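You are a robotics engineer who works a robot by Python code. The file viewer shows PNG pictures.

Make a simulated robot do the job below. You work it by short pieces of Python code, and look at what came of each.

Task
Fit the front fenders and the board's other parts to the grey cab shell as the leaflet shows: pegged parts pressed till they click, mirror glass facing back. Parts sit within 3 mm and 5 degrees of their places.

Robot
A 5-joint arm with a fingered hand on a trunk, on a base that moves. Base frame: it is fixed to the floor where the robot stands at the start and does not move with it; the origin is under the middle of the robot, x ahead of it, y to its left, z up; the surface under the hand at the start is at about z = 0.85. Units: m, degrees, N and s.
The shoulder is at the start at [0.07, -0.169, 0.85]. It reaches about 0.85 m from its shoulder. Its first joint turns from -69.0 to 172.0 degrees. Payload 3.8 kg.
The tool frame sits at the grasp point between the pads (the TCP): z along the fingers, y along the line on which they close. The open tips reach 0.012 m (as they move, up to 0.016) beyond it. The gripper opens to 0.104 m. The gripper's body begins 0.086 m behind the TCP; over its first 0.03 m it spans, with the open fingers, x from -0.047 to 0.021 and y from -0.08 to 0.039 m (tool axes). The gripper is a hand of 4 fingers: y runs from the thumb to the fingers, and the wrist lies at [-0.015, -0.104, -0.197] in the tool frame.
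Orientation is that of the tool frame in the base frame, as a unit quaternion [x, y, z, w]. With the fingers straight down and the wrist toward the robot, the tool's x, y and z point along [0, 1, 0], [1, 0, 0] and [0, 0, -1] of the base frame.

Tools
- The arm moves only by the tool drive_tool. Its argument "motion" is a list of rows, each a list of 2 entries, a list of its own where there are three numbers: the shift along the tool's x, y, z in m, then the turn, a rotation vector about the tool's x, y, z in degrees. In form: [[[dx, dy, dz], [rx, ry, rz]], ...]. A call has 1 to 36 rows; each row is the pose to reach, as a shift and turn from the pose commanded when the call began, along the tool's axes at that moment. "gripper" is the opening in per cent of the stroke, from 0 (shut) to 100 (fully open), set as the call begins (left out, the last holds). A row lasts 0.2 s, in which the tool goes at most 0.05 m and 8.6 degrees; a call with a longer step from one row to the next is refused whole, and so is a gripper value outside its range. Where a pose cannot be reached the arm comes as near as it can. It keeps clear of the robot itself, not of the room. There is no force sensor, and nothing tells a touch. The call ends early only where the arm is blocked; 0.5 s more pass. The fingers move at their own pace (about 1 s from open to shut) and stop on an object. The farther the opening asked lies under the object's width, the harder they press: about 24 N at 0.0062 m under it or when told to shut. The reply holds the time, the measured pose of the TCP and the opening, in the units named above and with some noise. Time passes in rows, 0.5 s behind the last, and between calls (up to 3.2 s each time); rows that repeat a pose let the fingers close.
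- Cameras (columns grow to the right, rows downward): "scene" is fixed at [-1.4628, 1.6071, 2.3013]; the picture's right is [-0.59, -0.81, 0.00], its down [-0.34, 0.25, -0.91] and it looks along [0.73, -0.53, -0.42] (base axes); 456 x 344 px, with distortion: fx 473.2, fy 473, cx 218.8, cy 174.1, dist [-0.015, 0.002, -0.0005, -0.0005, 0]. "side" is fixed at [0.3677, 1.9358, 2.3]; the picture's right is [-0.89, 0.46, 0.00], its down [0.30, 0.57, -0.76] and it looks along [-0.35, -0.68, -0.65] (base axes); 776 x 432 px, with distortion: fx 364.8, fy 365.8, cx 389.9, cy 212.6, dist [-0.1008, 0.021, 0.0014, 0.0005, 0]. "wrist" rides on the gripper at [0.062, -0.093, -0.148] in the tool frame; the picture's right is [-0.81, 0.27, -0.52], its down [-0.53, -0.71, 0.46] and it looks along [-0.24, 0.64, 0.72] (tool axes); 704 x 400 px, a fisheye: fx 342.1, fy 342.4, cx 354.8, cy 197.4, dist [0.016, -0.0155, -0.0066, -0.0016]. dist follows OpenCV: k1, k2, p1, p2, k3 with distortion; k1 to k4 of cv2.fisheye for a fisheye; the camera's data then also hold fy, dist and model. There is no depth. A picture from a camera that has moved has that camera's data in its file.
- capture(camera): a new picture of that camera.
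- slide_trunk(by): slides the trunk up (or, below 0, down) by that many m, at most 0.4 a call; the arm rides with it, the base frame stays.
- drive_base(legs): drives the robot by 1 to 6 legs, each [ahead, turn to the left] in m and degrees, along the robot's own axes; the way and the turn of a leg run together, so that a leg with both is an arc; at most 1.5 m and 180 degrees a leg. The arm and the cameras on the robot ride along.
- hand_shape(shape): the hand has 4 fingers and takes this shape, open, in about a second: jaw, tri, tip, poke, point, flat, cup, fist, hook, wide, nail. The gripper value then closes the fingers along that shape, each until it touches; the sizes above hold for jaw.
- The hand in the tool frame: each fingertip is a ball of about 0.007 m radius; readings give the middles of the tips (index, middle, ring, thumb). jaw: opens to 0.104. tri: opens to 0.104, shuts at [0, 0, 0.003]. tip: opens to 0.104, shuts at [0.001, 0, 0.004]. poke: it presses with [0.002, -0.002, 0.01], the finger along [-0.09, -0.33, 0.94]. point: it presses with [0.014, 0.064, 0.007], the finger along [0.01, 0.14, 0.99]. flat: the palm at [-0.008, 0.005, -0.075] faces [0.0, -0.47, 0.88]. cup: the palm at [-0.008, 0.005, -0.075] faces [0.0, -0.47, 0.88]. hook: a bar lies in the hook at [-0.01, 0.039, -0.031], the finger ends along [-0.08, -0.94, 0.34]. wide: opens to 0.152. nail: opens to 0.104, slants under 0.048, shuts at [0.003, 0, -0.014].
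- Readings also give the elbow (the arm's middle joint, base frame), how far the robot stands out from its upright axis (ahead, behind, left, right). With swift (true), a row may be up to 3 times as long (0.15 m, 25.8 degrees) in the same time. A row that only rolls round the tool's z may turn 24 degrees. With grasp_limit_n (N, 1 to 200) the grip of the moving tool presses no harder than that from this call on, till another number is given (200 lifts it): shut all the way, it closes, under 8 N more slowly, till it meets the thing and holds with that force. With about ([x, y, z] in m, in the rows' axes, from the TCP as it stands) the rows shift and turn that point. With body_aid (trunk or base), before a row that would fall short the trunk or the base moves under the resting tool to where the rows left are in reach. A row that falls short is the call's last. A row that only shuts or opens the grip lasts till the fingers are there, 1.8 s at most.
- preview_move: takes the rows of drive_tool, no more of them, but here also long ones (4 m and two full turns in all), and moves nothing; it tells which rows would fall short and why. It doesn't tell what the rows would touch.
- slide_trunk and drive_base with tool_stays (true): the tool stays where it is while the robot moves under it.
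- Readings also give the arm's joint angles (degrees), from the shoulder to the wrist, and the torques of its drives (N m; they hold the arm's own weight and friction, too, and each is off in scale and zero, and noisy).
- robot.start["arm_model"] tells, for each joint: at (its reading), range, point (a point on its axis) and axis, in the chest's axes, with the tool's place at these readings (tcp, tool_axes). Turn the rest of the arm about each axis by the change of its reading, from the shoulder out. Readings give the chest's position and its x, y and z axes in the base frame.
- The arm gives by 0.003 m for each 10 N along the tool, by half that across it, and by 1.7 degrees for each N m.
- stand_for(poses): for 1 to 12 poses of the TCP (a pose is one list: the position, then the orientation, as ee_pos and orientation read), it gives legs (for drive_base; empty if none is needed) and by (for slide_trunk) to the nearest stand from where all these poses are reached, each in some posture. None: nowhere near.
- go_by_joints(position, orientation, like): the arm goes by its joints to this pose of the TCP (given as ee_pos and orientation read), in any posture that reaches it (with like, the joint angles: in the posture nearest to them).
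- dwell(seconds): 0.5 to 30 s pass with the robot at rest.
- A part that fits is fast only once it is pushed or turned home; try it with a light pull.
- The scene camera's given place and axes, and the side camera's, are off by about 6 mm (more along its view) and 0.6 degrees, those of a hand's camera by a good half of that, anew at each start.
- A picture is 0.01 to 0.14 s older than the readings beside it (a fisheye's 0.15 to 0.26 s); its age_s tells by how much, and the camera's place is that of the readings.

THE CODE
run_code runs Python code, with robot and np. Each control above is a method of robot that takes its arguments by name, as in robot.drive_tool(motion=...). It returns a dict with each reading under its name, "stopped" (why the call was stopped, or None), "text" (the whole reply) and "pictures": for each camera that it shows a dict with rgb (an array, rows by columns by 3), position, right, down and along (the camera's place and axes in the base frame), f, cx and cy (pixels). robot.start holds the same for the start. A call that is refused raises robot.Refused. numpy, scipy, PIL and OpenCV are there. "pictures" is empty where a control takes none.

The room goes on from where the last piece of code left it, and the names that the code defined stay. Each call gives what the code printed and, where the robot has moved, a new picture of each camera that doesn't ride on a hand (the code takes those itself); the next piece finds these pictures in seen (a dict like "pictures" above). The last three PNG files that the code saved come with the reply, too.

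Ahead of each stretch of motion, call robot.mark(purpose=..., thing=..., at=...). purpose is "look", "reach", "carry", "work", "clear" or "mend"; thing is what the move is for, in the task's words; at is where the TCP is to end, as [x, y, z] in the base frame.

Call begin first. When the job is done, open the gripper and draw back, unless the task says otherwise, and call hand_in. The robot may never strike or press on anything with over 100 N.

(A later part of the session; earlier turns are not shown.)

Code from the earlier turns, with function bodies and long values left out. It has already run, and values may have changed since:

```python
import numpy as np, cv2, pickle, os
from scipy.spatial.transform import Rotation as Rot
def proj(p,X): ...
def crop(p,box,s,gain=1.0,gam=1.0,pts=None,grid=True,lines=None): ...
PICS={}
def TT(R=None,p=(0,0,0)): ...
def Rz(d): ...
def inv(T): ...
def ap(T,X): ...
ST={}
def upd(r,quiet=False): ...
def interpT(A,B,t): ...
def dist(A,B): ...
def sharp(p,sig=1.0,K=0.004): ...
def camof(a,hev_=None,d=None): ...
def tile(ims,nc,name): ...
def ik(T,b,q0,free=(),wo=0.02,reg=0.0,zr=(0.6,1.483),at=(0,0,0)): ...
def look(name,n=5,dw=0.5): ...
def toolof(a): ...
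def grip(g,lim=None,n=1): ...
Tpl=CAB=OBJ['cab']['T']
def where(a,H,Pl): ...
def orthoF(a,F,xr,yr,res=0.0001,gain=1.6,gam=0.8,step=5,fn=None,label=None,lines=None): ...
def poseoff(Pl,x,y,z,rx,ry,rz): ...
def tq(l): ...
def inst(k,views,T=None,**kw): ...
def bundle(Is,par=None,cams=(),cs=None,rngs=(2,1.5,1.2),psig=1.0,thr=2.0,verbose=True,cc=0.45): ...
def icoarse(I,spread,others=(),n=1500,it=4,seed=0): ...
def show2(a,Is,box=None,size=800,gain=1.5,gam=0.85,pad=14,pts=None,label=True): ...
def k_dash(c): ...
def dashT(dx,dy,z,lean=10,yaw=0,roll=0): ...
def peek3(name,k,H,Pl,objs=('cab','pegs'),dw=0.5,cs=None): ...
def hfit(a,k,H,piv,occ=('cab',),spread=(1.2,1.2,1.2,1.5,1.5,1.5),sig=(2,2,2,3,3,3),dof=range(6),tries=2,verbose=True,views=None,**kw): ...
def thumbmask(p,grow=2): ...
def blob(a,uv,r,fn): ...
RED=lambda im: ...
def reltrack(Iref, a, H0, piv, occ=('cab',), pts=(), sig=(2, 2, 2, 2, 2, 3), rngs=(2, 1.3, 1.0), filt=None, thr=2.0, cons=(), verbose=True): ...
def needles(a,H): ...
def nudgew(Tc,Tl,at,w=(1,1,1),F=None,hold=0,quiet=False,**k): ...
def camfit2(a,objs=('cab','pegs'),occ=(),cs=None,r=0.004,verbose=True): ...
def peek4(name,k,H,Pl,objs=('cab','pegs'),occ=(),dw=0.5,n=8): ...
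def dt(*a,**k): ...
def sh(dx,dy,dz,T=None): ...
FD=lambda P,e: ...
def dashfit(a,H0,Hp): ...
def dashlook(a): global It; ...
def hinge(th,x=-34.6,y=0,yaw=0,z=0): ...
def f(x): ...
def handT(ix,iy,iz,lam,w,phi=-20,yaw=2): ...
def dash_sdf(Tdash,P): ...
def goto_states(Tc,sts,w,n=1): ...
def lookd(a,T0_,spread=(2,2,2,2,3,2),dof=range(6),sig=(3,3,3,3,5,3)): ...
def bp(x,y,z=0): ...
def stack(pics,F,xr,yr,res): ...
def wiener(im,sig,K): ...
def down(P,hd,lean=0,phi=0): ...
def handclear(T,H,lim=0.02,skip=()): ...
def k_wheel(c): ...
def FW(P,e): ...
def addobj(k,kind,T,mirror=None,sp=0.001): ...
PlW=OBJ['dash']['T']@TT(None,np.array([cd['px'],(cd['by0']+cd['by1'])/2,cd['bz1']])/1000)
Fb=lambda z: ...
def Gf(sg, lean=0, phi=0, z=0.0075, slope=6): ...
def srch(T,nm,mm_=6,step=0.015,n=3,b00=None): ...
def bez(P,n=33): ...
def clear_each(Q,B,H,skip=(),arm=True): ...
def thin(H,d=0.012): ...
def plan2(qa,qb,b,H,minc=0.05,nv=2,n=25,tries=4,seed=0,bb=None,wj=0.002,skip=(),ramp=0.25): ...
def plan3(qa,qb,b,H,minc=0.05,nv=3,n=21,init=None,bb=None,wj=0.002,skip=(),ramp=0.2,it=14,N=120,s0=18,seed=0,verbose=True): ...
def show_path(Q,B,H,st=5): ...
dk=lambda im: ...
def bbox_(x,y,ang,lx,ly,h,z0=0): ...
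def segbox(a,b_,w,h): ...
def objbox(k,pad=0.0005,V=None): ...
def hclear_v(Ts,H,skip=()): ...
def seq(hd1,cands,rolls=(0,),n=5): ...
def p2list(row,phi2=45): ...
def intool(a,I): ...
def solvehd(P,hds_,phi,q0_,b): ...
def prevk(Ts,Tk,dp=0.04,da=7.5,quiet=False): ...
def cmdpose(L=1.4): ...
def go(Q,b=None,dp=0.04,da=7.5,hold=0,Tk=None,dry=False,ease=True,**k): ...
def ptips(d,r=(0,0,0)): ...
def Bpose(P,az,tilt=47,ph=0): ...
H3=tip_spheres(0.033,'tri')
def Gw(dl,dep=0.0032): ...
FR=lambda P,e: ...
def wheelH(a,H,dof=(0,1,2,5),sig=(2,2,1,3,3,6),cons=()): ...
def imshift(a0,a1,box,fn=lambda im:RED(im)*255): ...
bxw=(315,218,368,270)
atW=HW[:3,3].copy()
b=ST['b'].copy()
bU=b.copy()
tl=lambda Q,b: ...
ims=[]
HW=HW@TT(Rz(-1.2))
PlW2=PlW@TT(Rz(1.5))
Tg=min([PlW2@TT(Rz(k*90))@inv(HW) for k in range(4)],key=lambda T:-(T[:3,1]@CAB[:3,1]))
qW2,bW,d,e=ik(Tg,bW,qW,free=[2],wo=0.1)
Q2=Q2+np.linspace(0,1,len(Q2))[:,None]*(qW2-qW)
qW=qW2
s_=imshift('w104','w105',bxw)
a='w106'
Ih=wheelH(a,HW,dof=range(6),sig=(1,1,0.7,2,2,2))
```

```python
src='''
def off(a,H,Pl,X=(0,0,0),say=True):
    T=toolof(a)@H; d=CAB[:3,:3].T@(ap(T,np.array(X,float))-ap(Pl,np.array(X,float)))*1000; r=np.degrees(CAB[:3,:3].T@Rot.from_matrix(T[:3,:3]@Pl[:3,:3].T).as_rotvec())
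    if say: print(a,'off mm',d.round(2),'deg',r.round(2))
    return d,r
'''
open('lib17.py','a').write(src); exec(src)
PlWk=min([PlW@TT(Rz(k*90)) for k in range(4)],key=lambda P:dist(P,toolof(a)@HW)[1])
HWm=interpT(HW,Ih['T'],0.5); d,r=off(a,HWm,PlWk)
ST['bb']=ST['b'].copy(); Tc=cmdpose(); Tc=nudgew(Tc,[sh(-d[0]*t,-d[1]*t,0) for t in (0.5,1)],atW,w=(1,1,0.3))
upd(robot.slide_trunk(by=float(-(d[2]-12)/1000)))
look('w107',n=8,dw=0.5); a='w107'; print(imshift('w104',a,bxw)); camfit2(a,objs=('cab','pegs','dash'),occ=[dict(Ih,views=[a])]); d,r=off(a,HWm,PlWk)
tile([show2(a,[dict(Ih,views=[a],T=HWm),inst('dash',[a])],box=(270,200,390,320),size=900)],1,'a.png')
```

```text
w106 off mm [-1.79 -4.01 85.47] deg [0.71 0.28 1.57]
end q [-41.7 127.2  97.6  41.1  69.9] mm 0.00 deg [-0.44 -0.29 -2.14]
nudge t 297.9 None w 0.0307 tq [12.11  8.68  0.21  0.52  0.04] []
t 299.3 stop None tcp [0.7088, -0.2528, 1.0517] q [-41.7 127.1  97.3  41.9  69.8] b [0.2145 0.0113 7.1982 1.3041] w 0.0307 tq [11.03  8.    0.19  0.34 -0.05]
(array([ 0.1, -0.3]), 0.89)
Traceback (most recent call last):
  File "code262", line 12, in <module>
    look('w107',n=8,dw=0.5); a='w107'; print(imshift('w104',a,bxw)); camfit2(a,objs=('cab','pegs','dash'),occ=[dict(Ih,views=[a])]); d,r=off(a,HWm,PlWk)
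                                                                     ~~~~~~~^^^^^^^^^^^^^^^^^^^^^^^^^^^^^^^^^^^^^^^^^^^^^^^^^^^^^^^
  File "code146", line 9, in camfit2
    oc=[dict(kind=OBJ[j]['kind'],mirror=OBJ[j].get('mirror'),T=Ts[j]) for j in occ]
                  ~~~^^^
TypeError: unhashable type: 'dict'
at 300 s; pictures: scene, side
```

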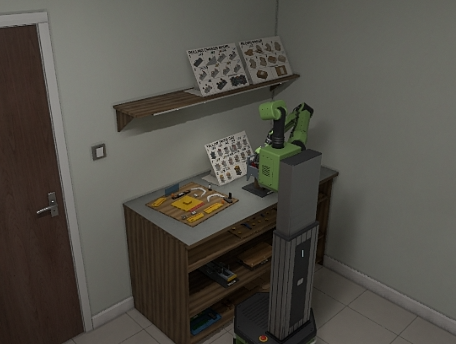

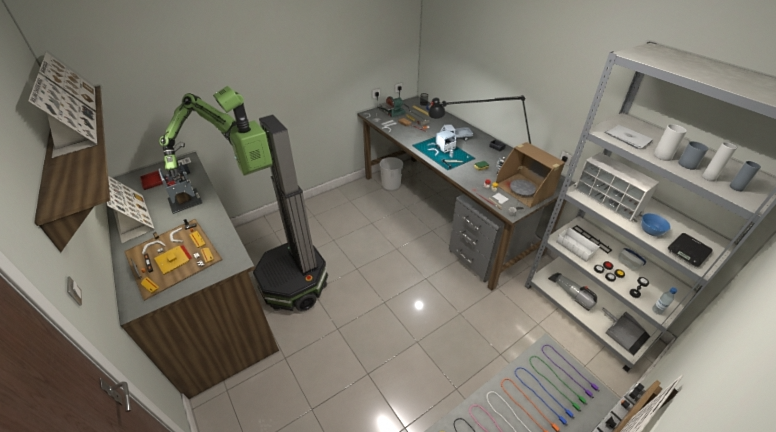

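```python
a='w107'; camfit2(a,objs=('cab','pegs','dash')); d,r=off(a,HWm,PlWk)
pk=np.array([ap(PlW,np.array([0,0,z])) for z in (0,0.0043)]); print(proj(camof('w106'),pk),proj(camof(a),pk))
tile([show2(a,[dict(Ih,views=[a],T=HWm),inst('dash',[a])],box=(270,200,390,320),size=900),crop(sharp(camof('w106')),(260,270,310,320),18,1.5,0.85,pts=proj(camof('w106'),pk))],2,'a.png')
```

```text
cam w107 coarse 0.71 [-1.2  1.8 -0.8  1.4  2.1 -1.3] [533, 214, 115]
w107 off mm [ 0.14  0.34 12.98] deg [ 0.57  0.41 -0.33]
[[283.0951 291.3508]
 [285.1325 289.9556]] [[323.5963 266.6667]
 [326.9479 264.378 ]]
Traceback (most recent call last):
  File "code263", line 3, in <module>
    tile([show2(a,[dict(Ih,views=[a],T=HWm),inst('dash',[a])],box=(270,200,390,320),size=900),crop(sharp(camof('w106')),(260,270,310,320),18,1.5,0.85,pts=proj(camof('w106'),pk))],2,'a.png')
                                                                                              ~~~~^^^^^^^^^^^^^^^^^^^^^^^^^^^^^^^^^^^^^^^^^^^^^^^^^^^^^^^^^^^^^^^^^^^^^^^^^^^^^^^
ValueError: operands could not be broadcast together with shapes (2,2) (3,)
at 300 s; pictures: none, as the robot has not moved
```

```python
tile([show2(a,[dict(Ih,views=[a],T=HWm),inst('dash',[a])],box=(270,200,390,320),size=900),crop(sharp(camof('w106')),(260,270,310,320),18,1.5,0.85,pts=pk)],2,'a.png')
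```

```text
at 300 s; pictures: a.png
```

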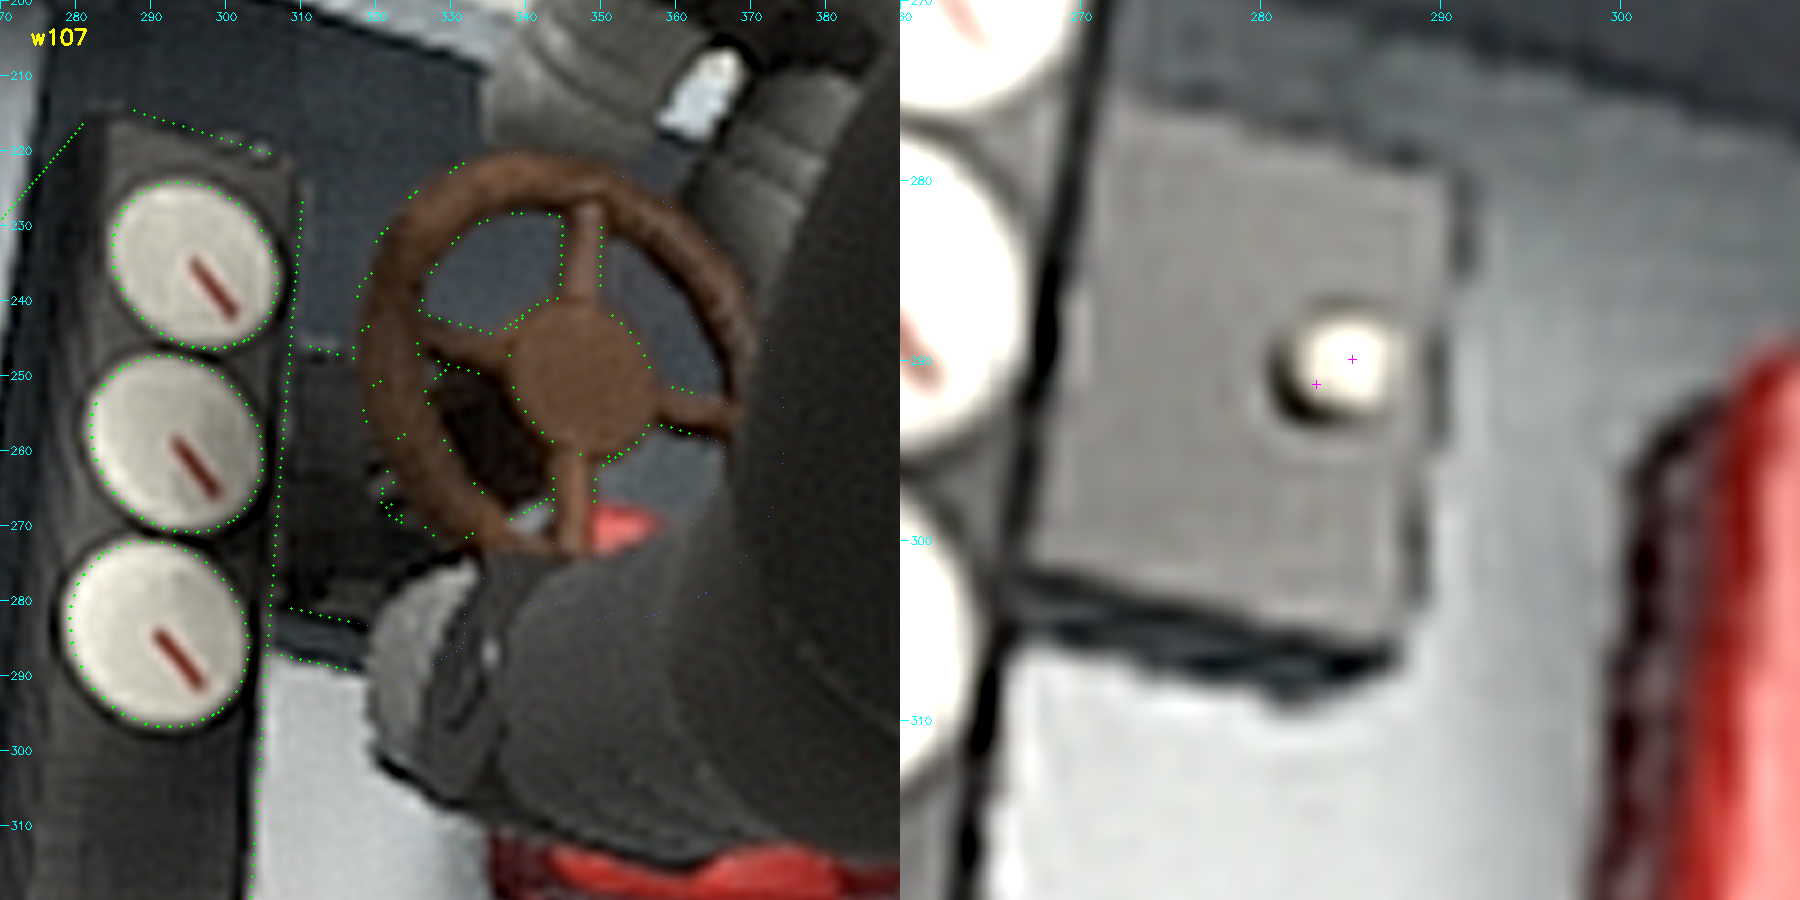

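```python
def wl(n_):
    look(n_,n=8,dw=0.5); s_=imshift('w107',n_,(325,225,365,268)); camfit2(n_,objs=('cab','pegs','dash'),verbose=False); d,r=off(n_,HWm,PlWk); print('   shift in hand',s_); return d,s_
robot.mark(purpose='carry',thing='steering wheel',at=[float(x) for x in Tg[:3,3].round(3)])
upd(robot.slide_trunk(by=float(-(d[2]-5.6)/1000)),True); d,s_=wl('w108')
if np.hypot(d[0],d[1])<0.55:
    upd(robot.slide_trunk(by=float(-(d[2]-2.6)/1000)),True); d,s_=wl('w109')
tile([crop(sharp(PICS[k]),(295,205,385,305),6.5,1.6,0.8) for k in list(PICS)[-3:]],3,'a.png')
```

```text
w108 off mm [0.24 0.81 6.09] deg [ 0.54  0.32 -0.35]
   shift in hand (array([ 0.1, -1.2]), 0.85)
at 301 s; pictures: scene, side, a.png
```

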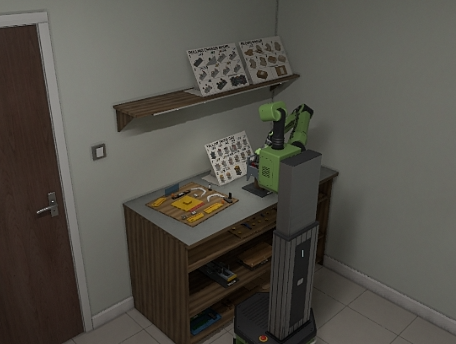

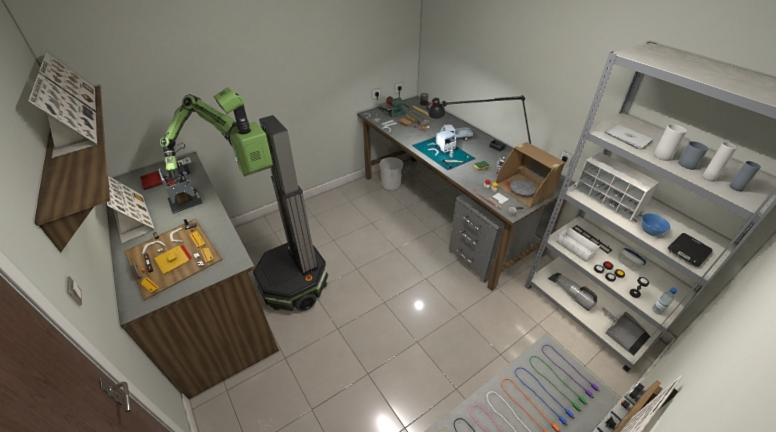

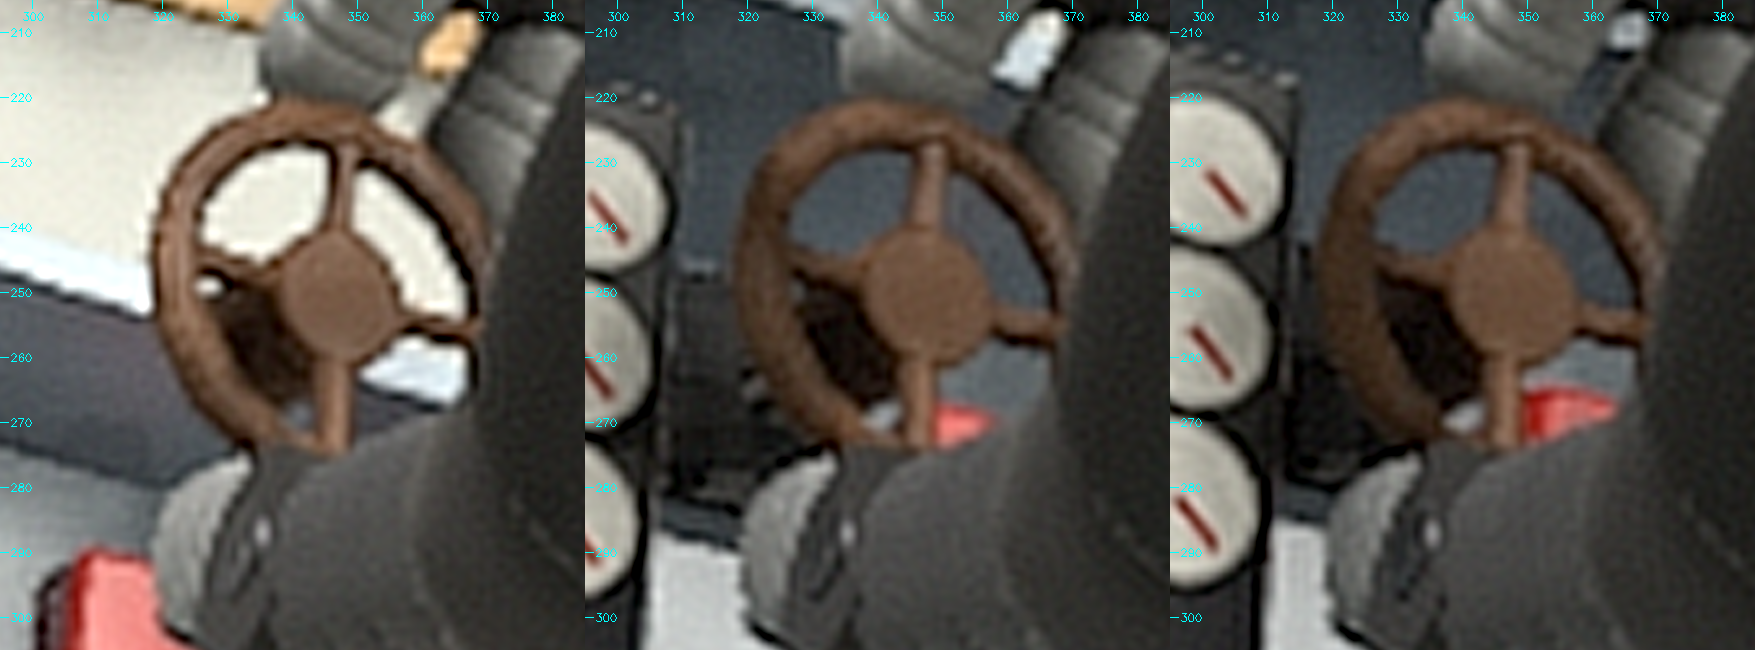

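```python
def wl(n_):
    look(n_,n=8,dw=0.5); s_=imshift('w108',n_,(322,222,364,262)); camfit2(n_,objs=('cab','pegs','dash'),verbose=False); d,r=off(n_,HWm,PlWk); print('   shift in hand',s_); return d,s_
ST['bb']=ST['b'].copy(); Tc=cmdpose()
Tc=nudgew(Tc,[sh(-0.2,-0.65,-0.8),sh(-0.2,-0.65,-2),sh(-0.2,-0.65,-3.2)],atW,w=(1,1,0.3)); d,s_=wl('w109')
tile([crop(sharp(PICS[k]),(295,205,385,305),8,1.6,0.8) for k in list(PICS)[-2:]],2,'a.png')
```

```text
end q [-42.  126.8  97.7  40.9  69.7] mm 0.00 deg [-0.08 -0.05 -0.37]
nudge t 301.9 None w 0.0307 tq [11.26  8.3   0.03  0.29  0.09] []
w109 off mm [-0.54 -0.39  2.3 ] deg [ 0.49  0.4  -0.87]
   shift in hand (array([-0. , -0.4]), 0.96)
at 302 s; pictures: scene, side, a.png
```

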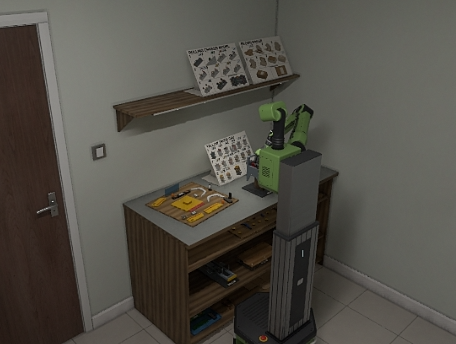

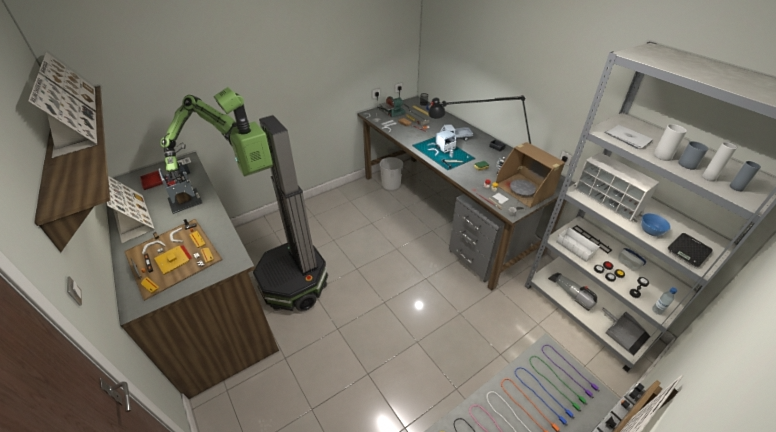

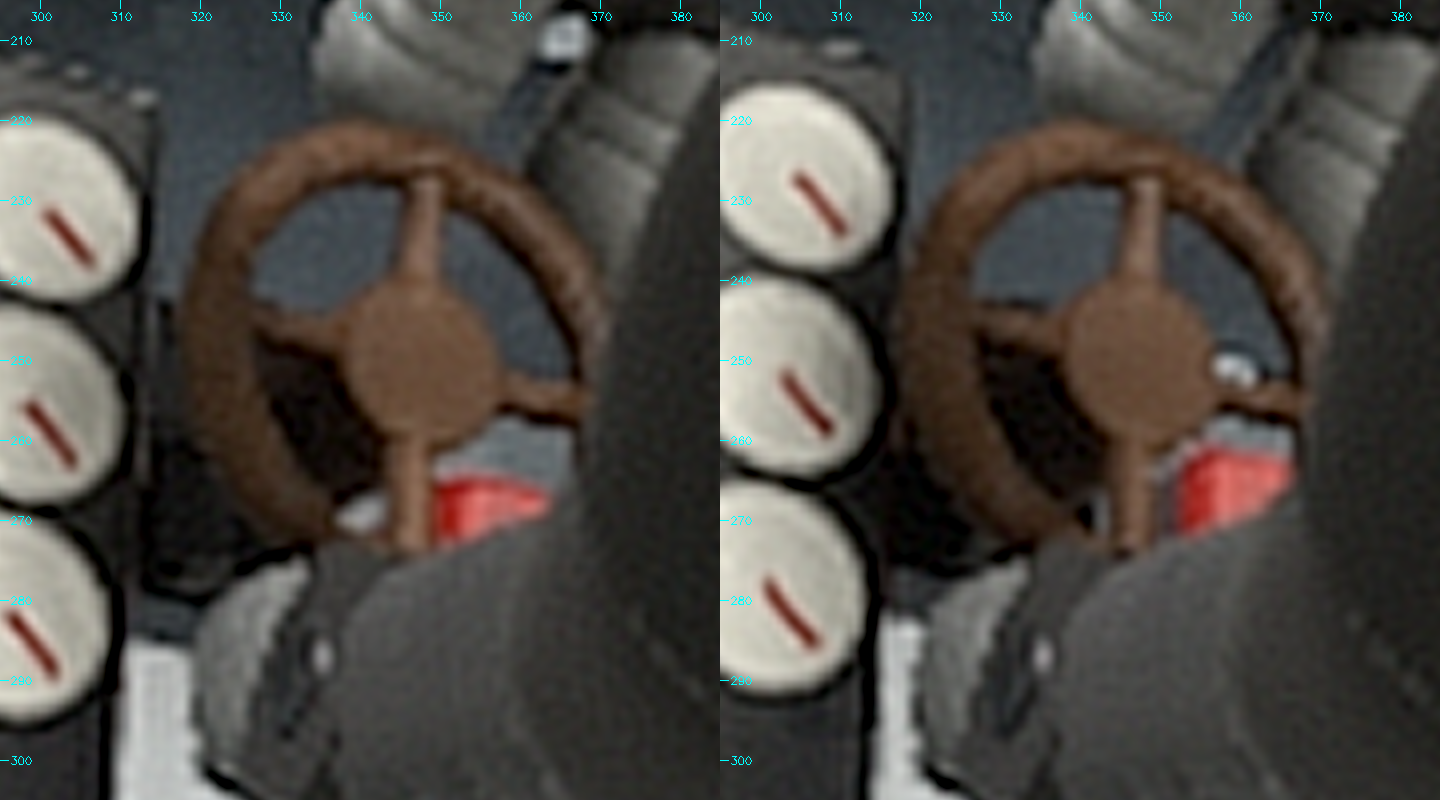

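```python
Tc=nudgew(Tc,[sh(0.35,0.25,-0.7),sh(0.35,0.25,-1.5)],atW,w=(1,1,0.3)); d,s_=wl('w110')
Ih2=wheelH('w110',HWm,dof=range(6),sig=(1.5,1.5,1.5,3,3,2)); off('w110',Ih2['T'],PlWk)
tile([crop(sharp(PICS[k]),(295,205,385,305),8,1.6,0.8) for k in list(PICS)[-2:]],2,'a.png')
```

```text
end q [-42.  126.7  98.   40.1  70. ] mm 0.00 deg [-0.12 -0.08 -0.58]
nudge t 303.2 None w 0.0305 tq [10.48  7.96  0.26  0.36  0.06] []
w110 off mm [ 1.14 -0.28  0.09] deg [ 0.37  0.18 -1.31]
   shift in hand (array([-0.3, -3.3]), 0.93)
  wheel hand w110:174/0.31 moved [-0.43  1.37  0.9 ] [-0.94  0.65  3.2 ] sd [ 0.55  0.5   0.86 13.94 18.15 13.11]
rim centre in tool [1.  2.  1.1] axis [-0.025  0.05  -0.998] yaw -70.2
w110 off mm [0.74 1.1  1.  ] deg [-0.57  0.83  1.89]
at 304 s; pictures: scene, side, a.png
```

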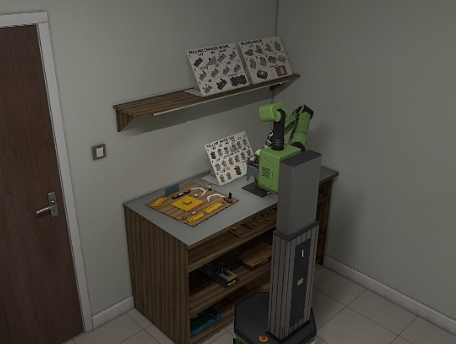

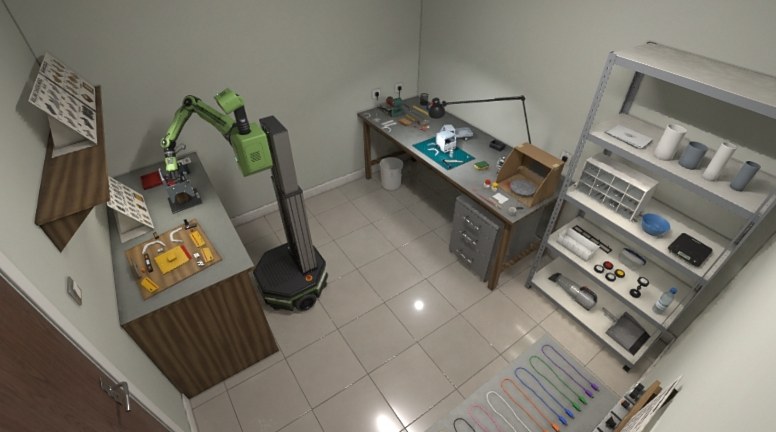

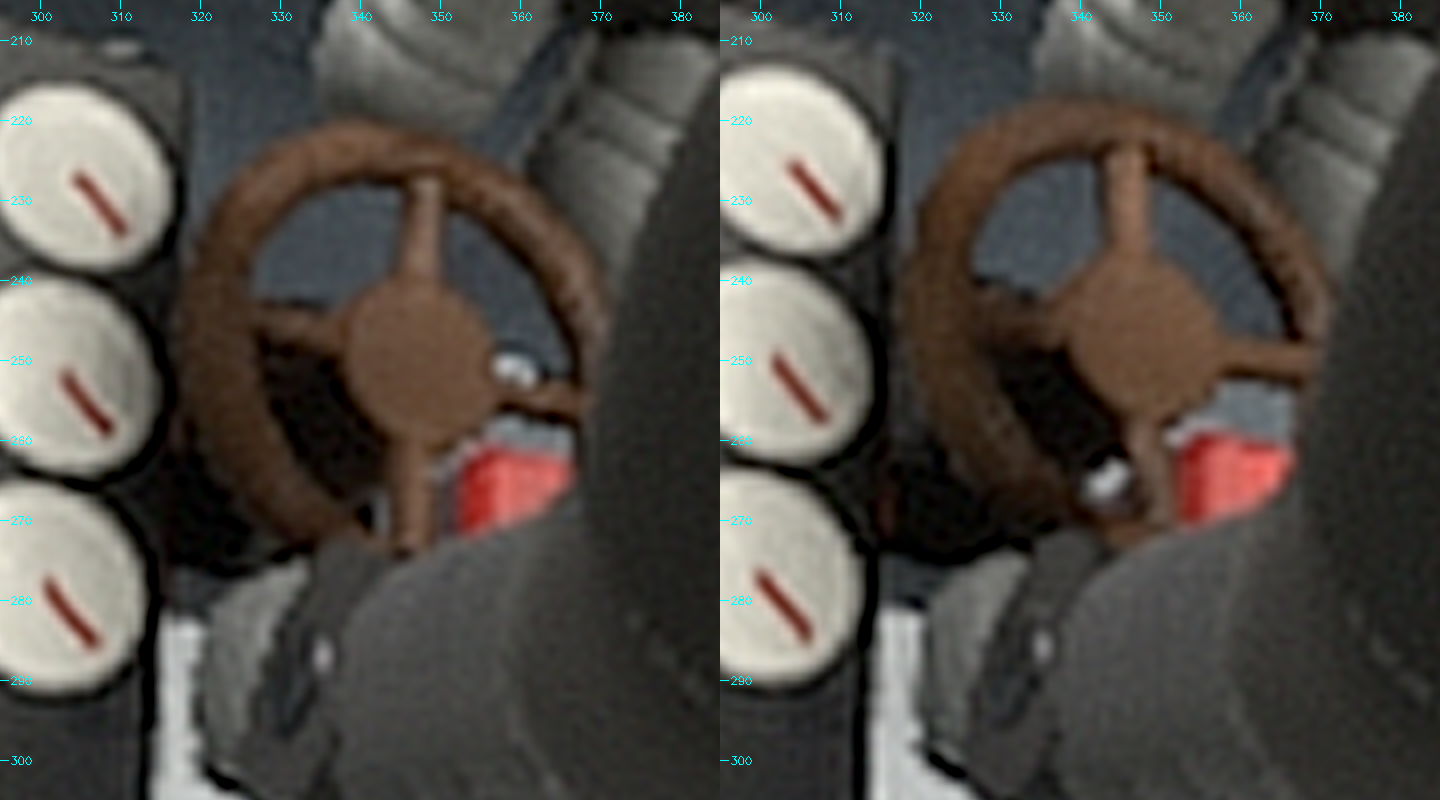

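```python
grip(35,3); look('w111',n=16,dw=0.6); a='w111'; camfit2(a,objs=('cab','pegs','dash'),verbose=False); PICS[a]['mask']=thumbmask(PICS[a])
for T0_ in (poseoff(PlWk,0,0,2,0,0,6),):
    I=inst('wheel',[a],T0_,dof=range(6),sig=(1.5,1.5,2,4,4,6),piv=(0,0,0.0139)); icoarse(I,(1,1,1,2,2,3)); bundle([I]); off(a,inv(toolof(a))@I['T'],PlWk)
    I2=inst('wheel',[a],T0_,dof=(2,5),sig=(1.5,1.5,3,4,4,6),piv=(0,0,0.0139)); icoarse(I2,(0,0,1.5,0,0,3)); bundle([I2]); off(a,inv(toolof(a))@I2['T'],PlWk)
tile([crop(sharp(PICS[a]),(295,205,385,305),8,2.2,0.7),show2(a,[I2],box=(295,205,385,305),size=800)],2,'a.png')
```

```text
grip t 304.6 w 0.0342 tips [0.0089, 0.0254, 0.0045] [0.0006, -0.0263, 0.0035] None
  wheel  w111:179/0.38 moved [ 0.22  0.62 -0.26] [ 0.81  0.11 -2.22] sd [ 0.6   0.47  0.93 15.06 18.47 14.43]
w111 off mm [0.15 0.64 1.74] deg [0.8  0.15 3.78]
  wheel  w111:178/0.44 moved [0.   0.   0.13] [ 0.    0.   -2.59] sd [ 0.14 13.73]
w111 off mm [ 0.   -0.    2.13] deg [ 0.   -0.    3.41]
at 305 s; pictures: scene, side, a.png
```

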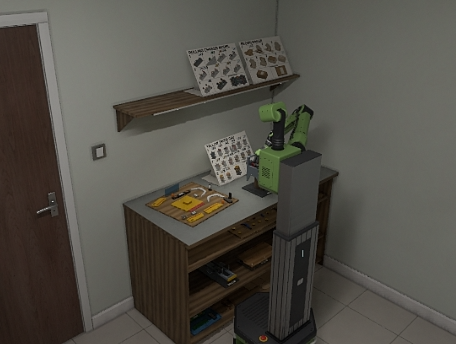

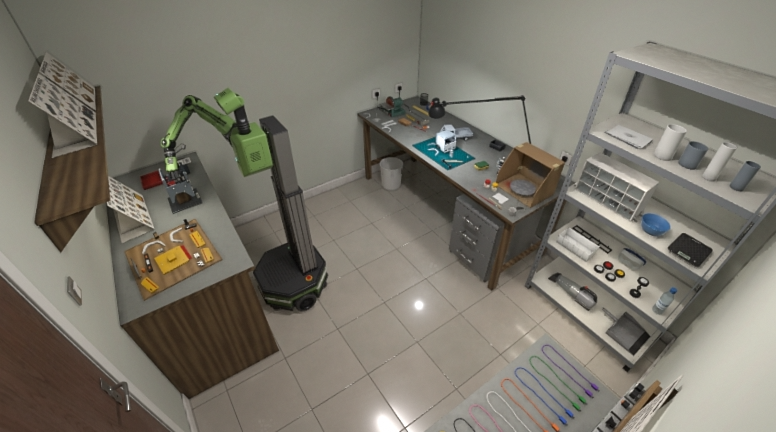

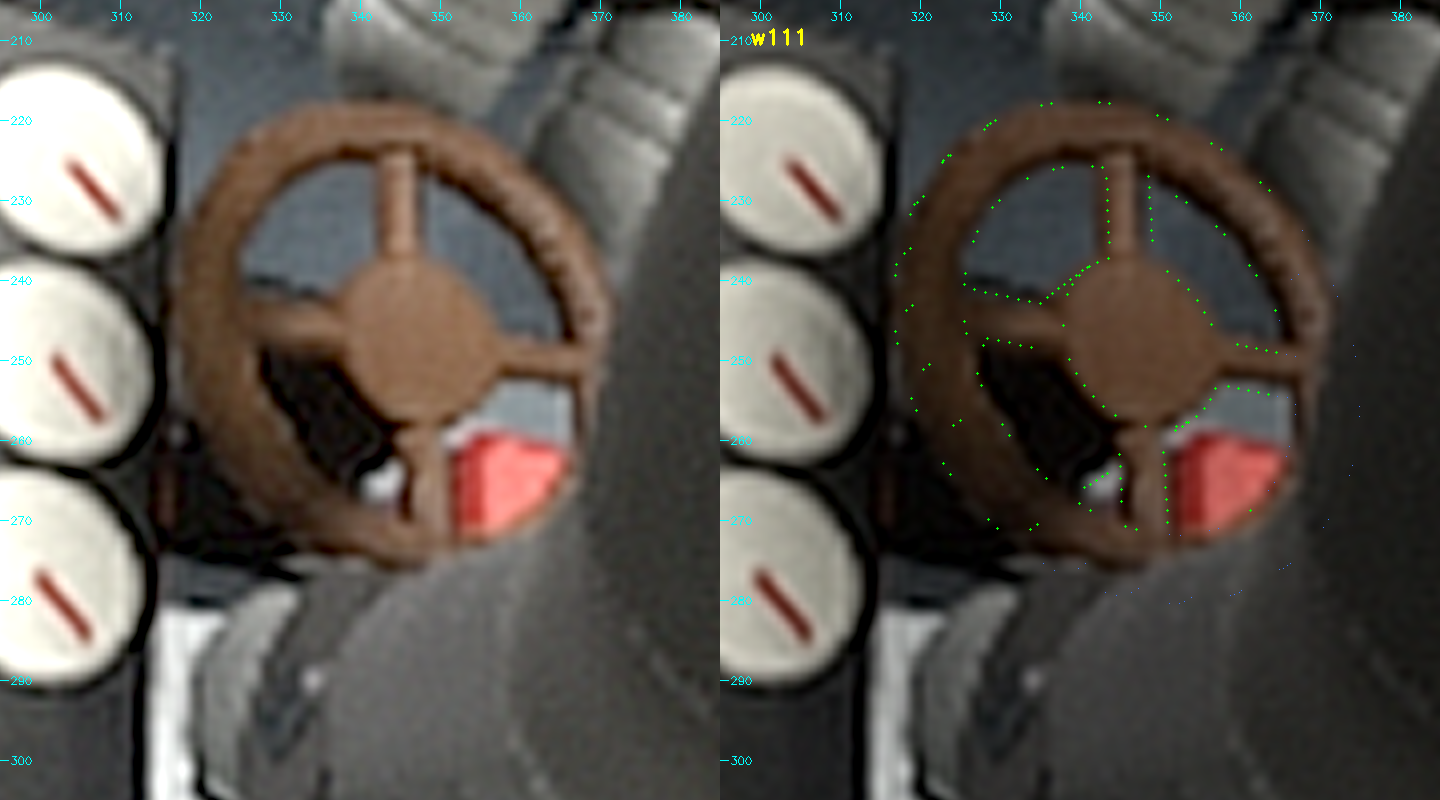

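```python
src='''
def spokes(a,T,rr=(8,12.5)):
    c=camof(a); im=PICS[a]['rgb'].astype(np.float32); f=((im[...,0]-im[...,2])/(im.sum(2)+30)).astype(np.float32); out=[]
    for k in range(4):
        th=np.radians(np.arange(-25,25.1,0.5)+90*k); r=np.linspace(*rr,8)[:,None]/1000; P=np.stack([r*np.cos(th),r*np.sin(th),0*r*th+0.0139],-1); uv=proj(c,ap(T,P.reshape(-1,3))).reshape(8,-1,2).astype(np.float32)
        v=cv2.remap(f,uv[...,0],uv[...,1],cv2.INTER_CUBIC).mean(0); w=np.maximum(v-(v.min()+0.5*(v.max()-v.min())),0); out.append(float((w*np.degrees(th)).sum()/w.sum()-90*k))
    return np.round(out,1)
'''
exec(src); T_=poseoff(PlWk,0,0,2.1,0,0,0); print(spokes('w111',T_), spokes('w108',toolof('w108')@HWm))
im=orthoF('w111',T_@TT(None,[0,0,0.0139]),(-21,21),(-21,21),res=0.00005,gain=1.8,gam=0.8,step=5); n=im.shape[0]; cv2.line(im,(n//2,0),(n//2,n),(0,255,0),1); cv2.line(im,(0,n//2),(n,n//2),(0,255,0),1); tile([im],1,'a.png')
```

```text
[ 7.5  8.8  9.3 20.9] [-0.1 -0.6  7.3 16.5]
at 305 s; pictures: a.png
```

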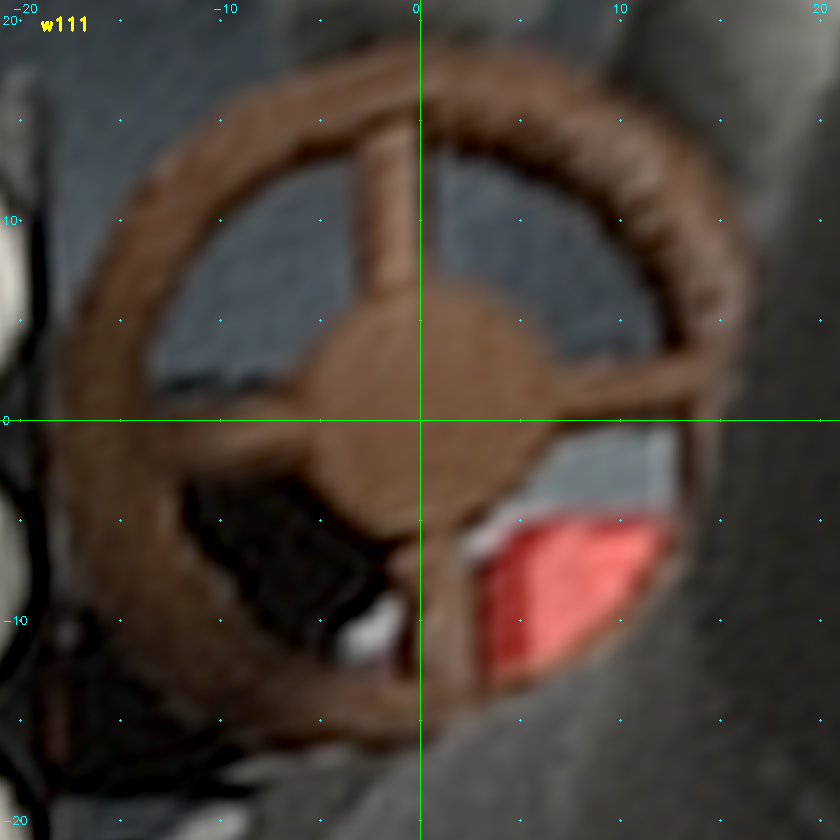

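```python
def twist(T,deg,P): return TT(None,P)@TT(Rz(deg))@TT(None,-P)@T
robot.mark(purpose='work',thing='steering wheel',at=[float(x) for x in Tc[:3,3].round(3)])
atR=ap(HWm,np.array([0,0,0.010])); T_=sh(-1.0,0.6,2.0); T_=twist(T_,3.2,ap(T_,atR))
Tc=nudgew(Tc,[T_],atR,w=(1,1,3),hold=1); grip(31,3); Tc0=Tc.copy(); P_=ap(Tc,atR)
Tc=nudgew(Tc,[twist(Tc0,-x,P_) for x in (2.2,4.4,6.6)],atR,w=(1,1,3))
look('w112',n=12,dw=0.5); a='w112'; camfit2(a,objs=('cab','pegs','dash'),verbose=False); off(a,HWm,PlWk); T_=poseoff(PlWk,0,0,2.1,0,0,0); print(spokes(a,T_))
im=orthoF(a,T_@TT(None,[0,0,0.0139]),(-21,21),(-21,21),res=0.00005,gain=1.8,gam=0.8,step=5); n=im.shape[0]; cv2.line(im,(n//2,0),(n//2,n),(0,255,0),1); cv2.line(im,(0,n//2),(n,n//2),(0,255,0),1); tile([im],1,'a.png')
```

```text
end q [-42.3 127.7  97.5  41.9  67.8] mm 0.00 deg [-0.51 -0.29 -0.02]
nudge t 305.8 None w 0.0345 tq [12.05  8.25 -0.13  0.44  0.09] []
grip t 307.3 w 0.0311 tips [0.0086, 0.0236, 0.0041] [0.0, -0.0227, 0.0026] None
end q [-41.3 125.3  98.3  39.7  73.1] mm 0.00 deg [2.15 1.22 0.11]
nudge t 308.4 None w 0.0313 tq [10.4   8.22  0.64  0.66  0.04] []
w112 off mm [-1.08  1.54  2.9 ] deg [ 1.76  1.13 -4.55]
[-1.5  5.8  0.7 23.1]
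at 309 s; pictures: scene, side, a.png
```

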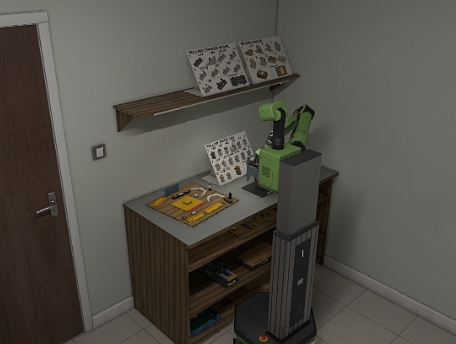

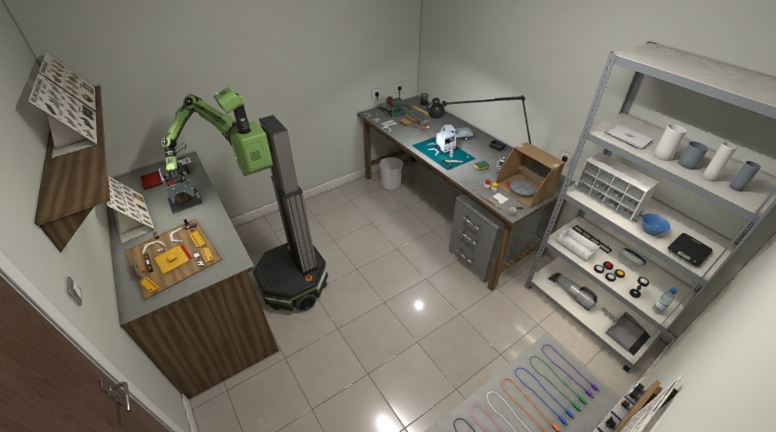

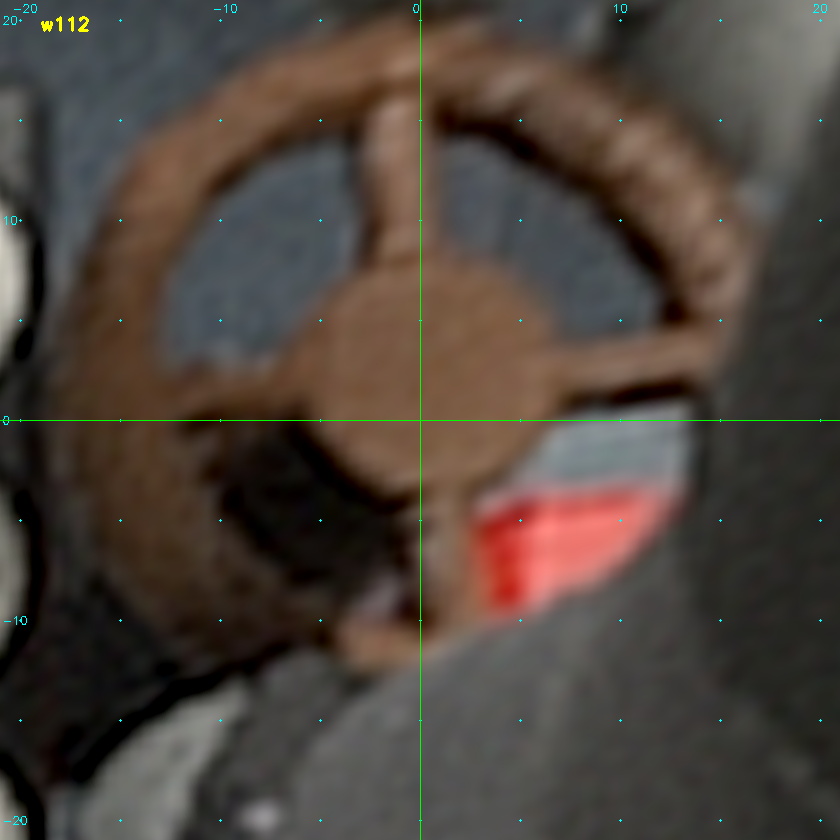

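```python
Tc=nudgew(Tc,[sh(0.5,-0.9,0)],atR,w=(1,1,3),quiet=True); grip(37,3)
look('w113',n=12,dw=0.6); a='w113'; camfit2(a,objs=('cab','pegs','dash'),verbose=False); off(a,HWm,PlWk); PICS[a]['mask']=thumbmask(PICS[a])
I=inst('wheel',[a],poseoff(PlWk,0,0,2,0,0,1),dof=range(6),sig=(1.5,1.5,2,4,4,6),piv=(0,0,0.0139)); icoarse(I,(1,1,1,2,2,3)); bundle([I]); off(a,inv(toolof(a))@I['T'],PlWk)
def wortho(a,z=2.1):
    im=orthoF(a,poseoff(PlWk,0,0,z,0,0,0)@TT(None,[0,0,0.0139]),(-21,21),(-21,21),res=0.00005,gain=1.8,gam=0.8,step=5); n=im.shape[0]; cv2.line(im,(n//2,0),(n//2,n),(0,255,0),1); cv2.line(im,(0,n//2),(n,n//2),(0,255,0),1); return im
tile([wortho(a)],1,'a.png')
```

```text
grip t 310.3 w 0.0373 tips [0.0088, 0.0258, 0.0037] [-0.001, -0.0267, 0.0022] None
w113 off mm [-0.45  0.49  3.17] deg [ 1.67  1.13 -4.53]
  wheel  w113:186/0.39 moved [-0.57  0.42  0.  ] [1.18 1.24 3.25] sd [ 0.66  0.5   1.   17.41 19.82 16.56]
w113 off mm [-0.57  0.41  2.  ] deg [1.17 1.25 4.25]
at 311 s; pictures: scene, side, a.png
```

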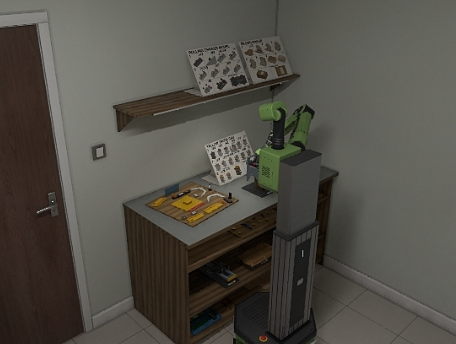

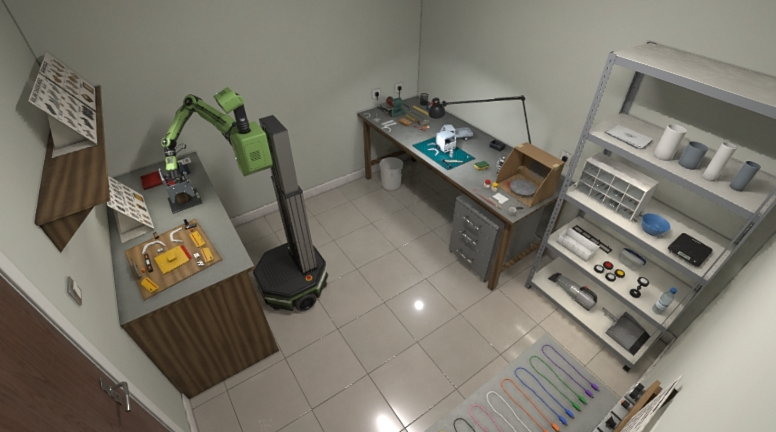

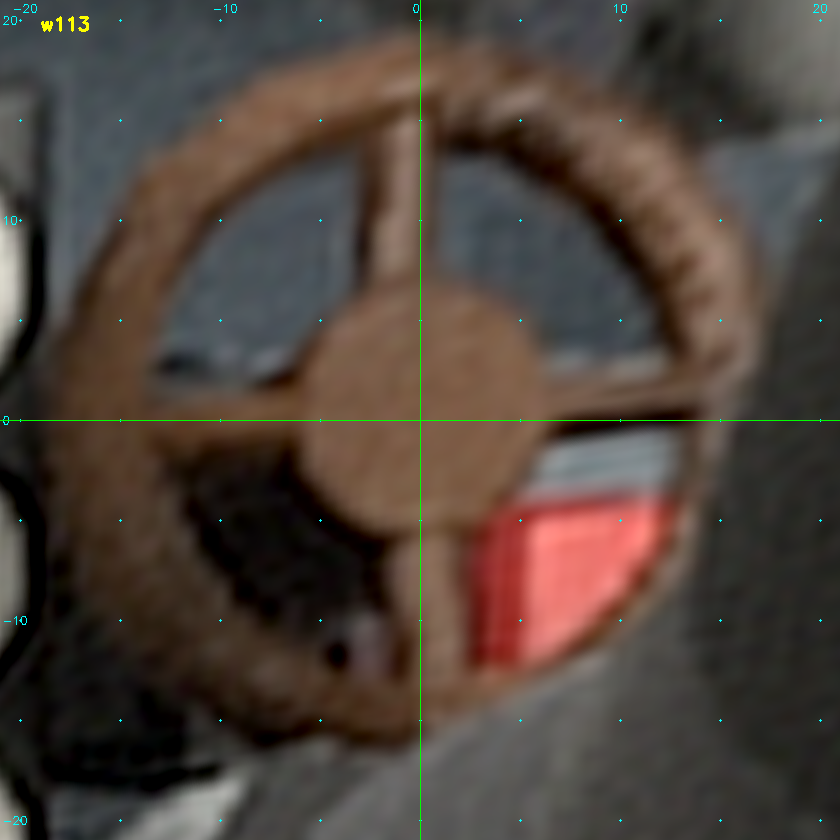

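```python
T_=sh(0.2,-0.3,-0.6); T_=twist(T_,6.5,ap(T_,atR)); Tc=nudgew(Tc,[interpT(Tc,T_,0.5),T_],atR,w=(1,1,3))
look('w114',n=8,dw=0.5); a='w114'; camfit2(a,objs=('cab','pegs','dash'),verbose=False); d,r=off(a,HWm,PlWk,X=(0,0,0.0139))
if np.hypot(d[0],d[1]-0.3)>0.5: Tc=nudgew(Tc,[sh(-d[0]*0.8,-(d[1]-0.3)*0.8,0)],atR,w=(1,1,3),quiet=True)
grip(31.5,3); Tc0=Tc.copy(); P_=ap(Tc,atR)
look('w115',n=8,dw=0.5); camfit2('w115',objs=('cab','pegs','dash'),verbose=False); off('w115',HWm,PlWk,X=(0,0,0.0139))
Tc=nudgew(Tc,[twist(Tc0,-x,P_) for x in (1.6,3.2,4.8)],atR,w=(1,1,3))
look('w116',n=8,dw=0.5); camfit2('w116',objs=('cab','pegs','dash'),verbose=False); off('w116',HWm,PlWk,X=(0,0,0.0139))
grip(38,3); look('w117',n=12,dw=0.5); camfit2('w117',objs=('cab','pegs','dash'),verbose=False)
tile([cv2.resize(wortho(k),(620,620)) for k in ('w115','w116','w117')],3,'a.png')
```

```text
end q [-42.5 128.   97.2  41.9  68. ] mm 0.00 deg [-2.22 -1.23 -0.1 ]
nudge t 311.7 None w 0.0384 tq [11.21  8.65  0.23  0.43  0.08] []
w114 off mm [0.33 0.32 2.27] deg [-0.75 -0.06  1.66]
grip t 313.3 w 0.0296 tips [0.0092, 0.0229, 0.0042] [-0.0001, -0.0242, 0.0033] None
w115 off mm [0.49 0.22 2.39] deg [-0.75 -0.06  1.63]
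end q [-41.8 126.2  97.8  40.3  71.8] mm 0.00 deg [1.5  0.84 0.07]
nudge t 314.8 None w 0.0292 tq [11.68  8.38 -0.37  0.37  0.01] []
w116 off mm [ 0.58 -0.66  2.44] deg [ 0.69  0.96 -3.02]
grip t 316.5 w 0.0367 tips [0.0078, 0.0274, 0.0052] [-0.0003, -0.0285, 0.0041] None
at 317 s; pictures: scene, side, a.png
```

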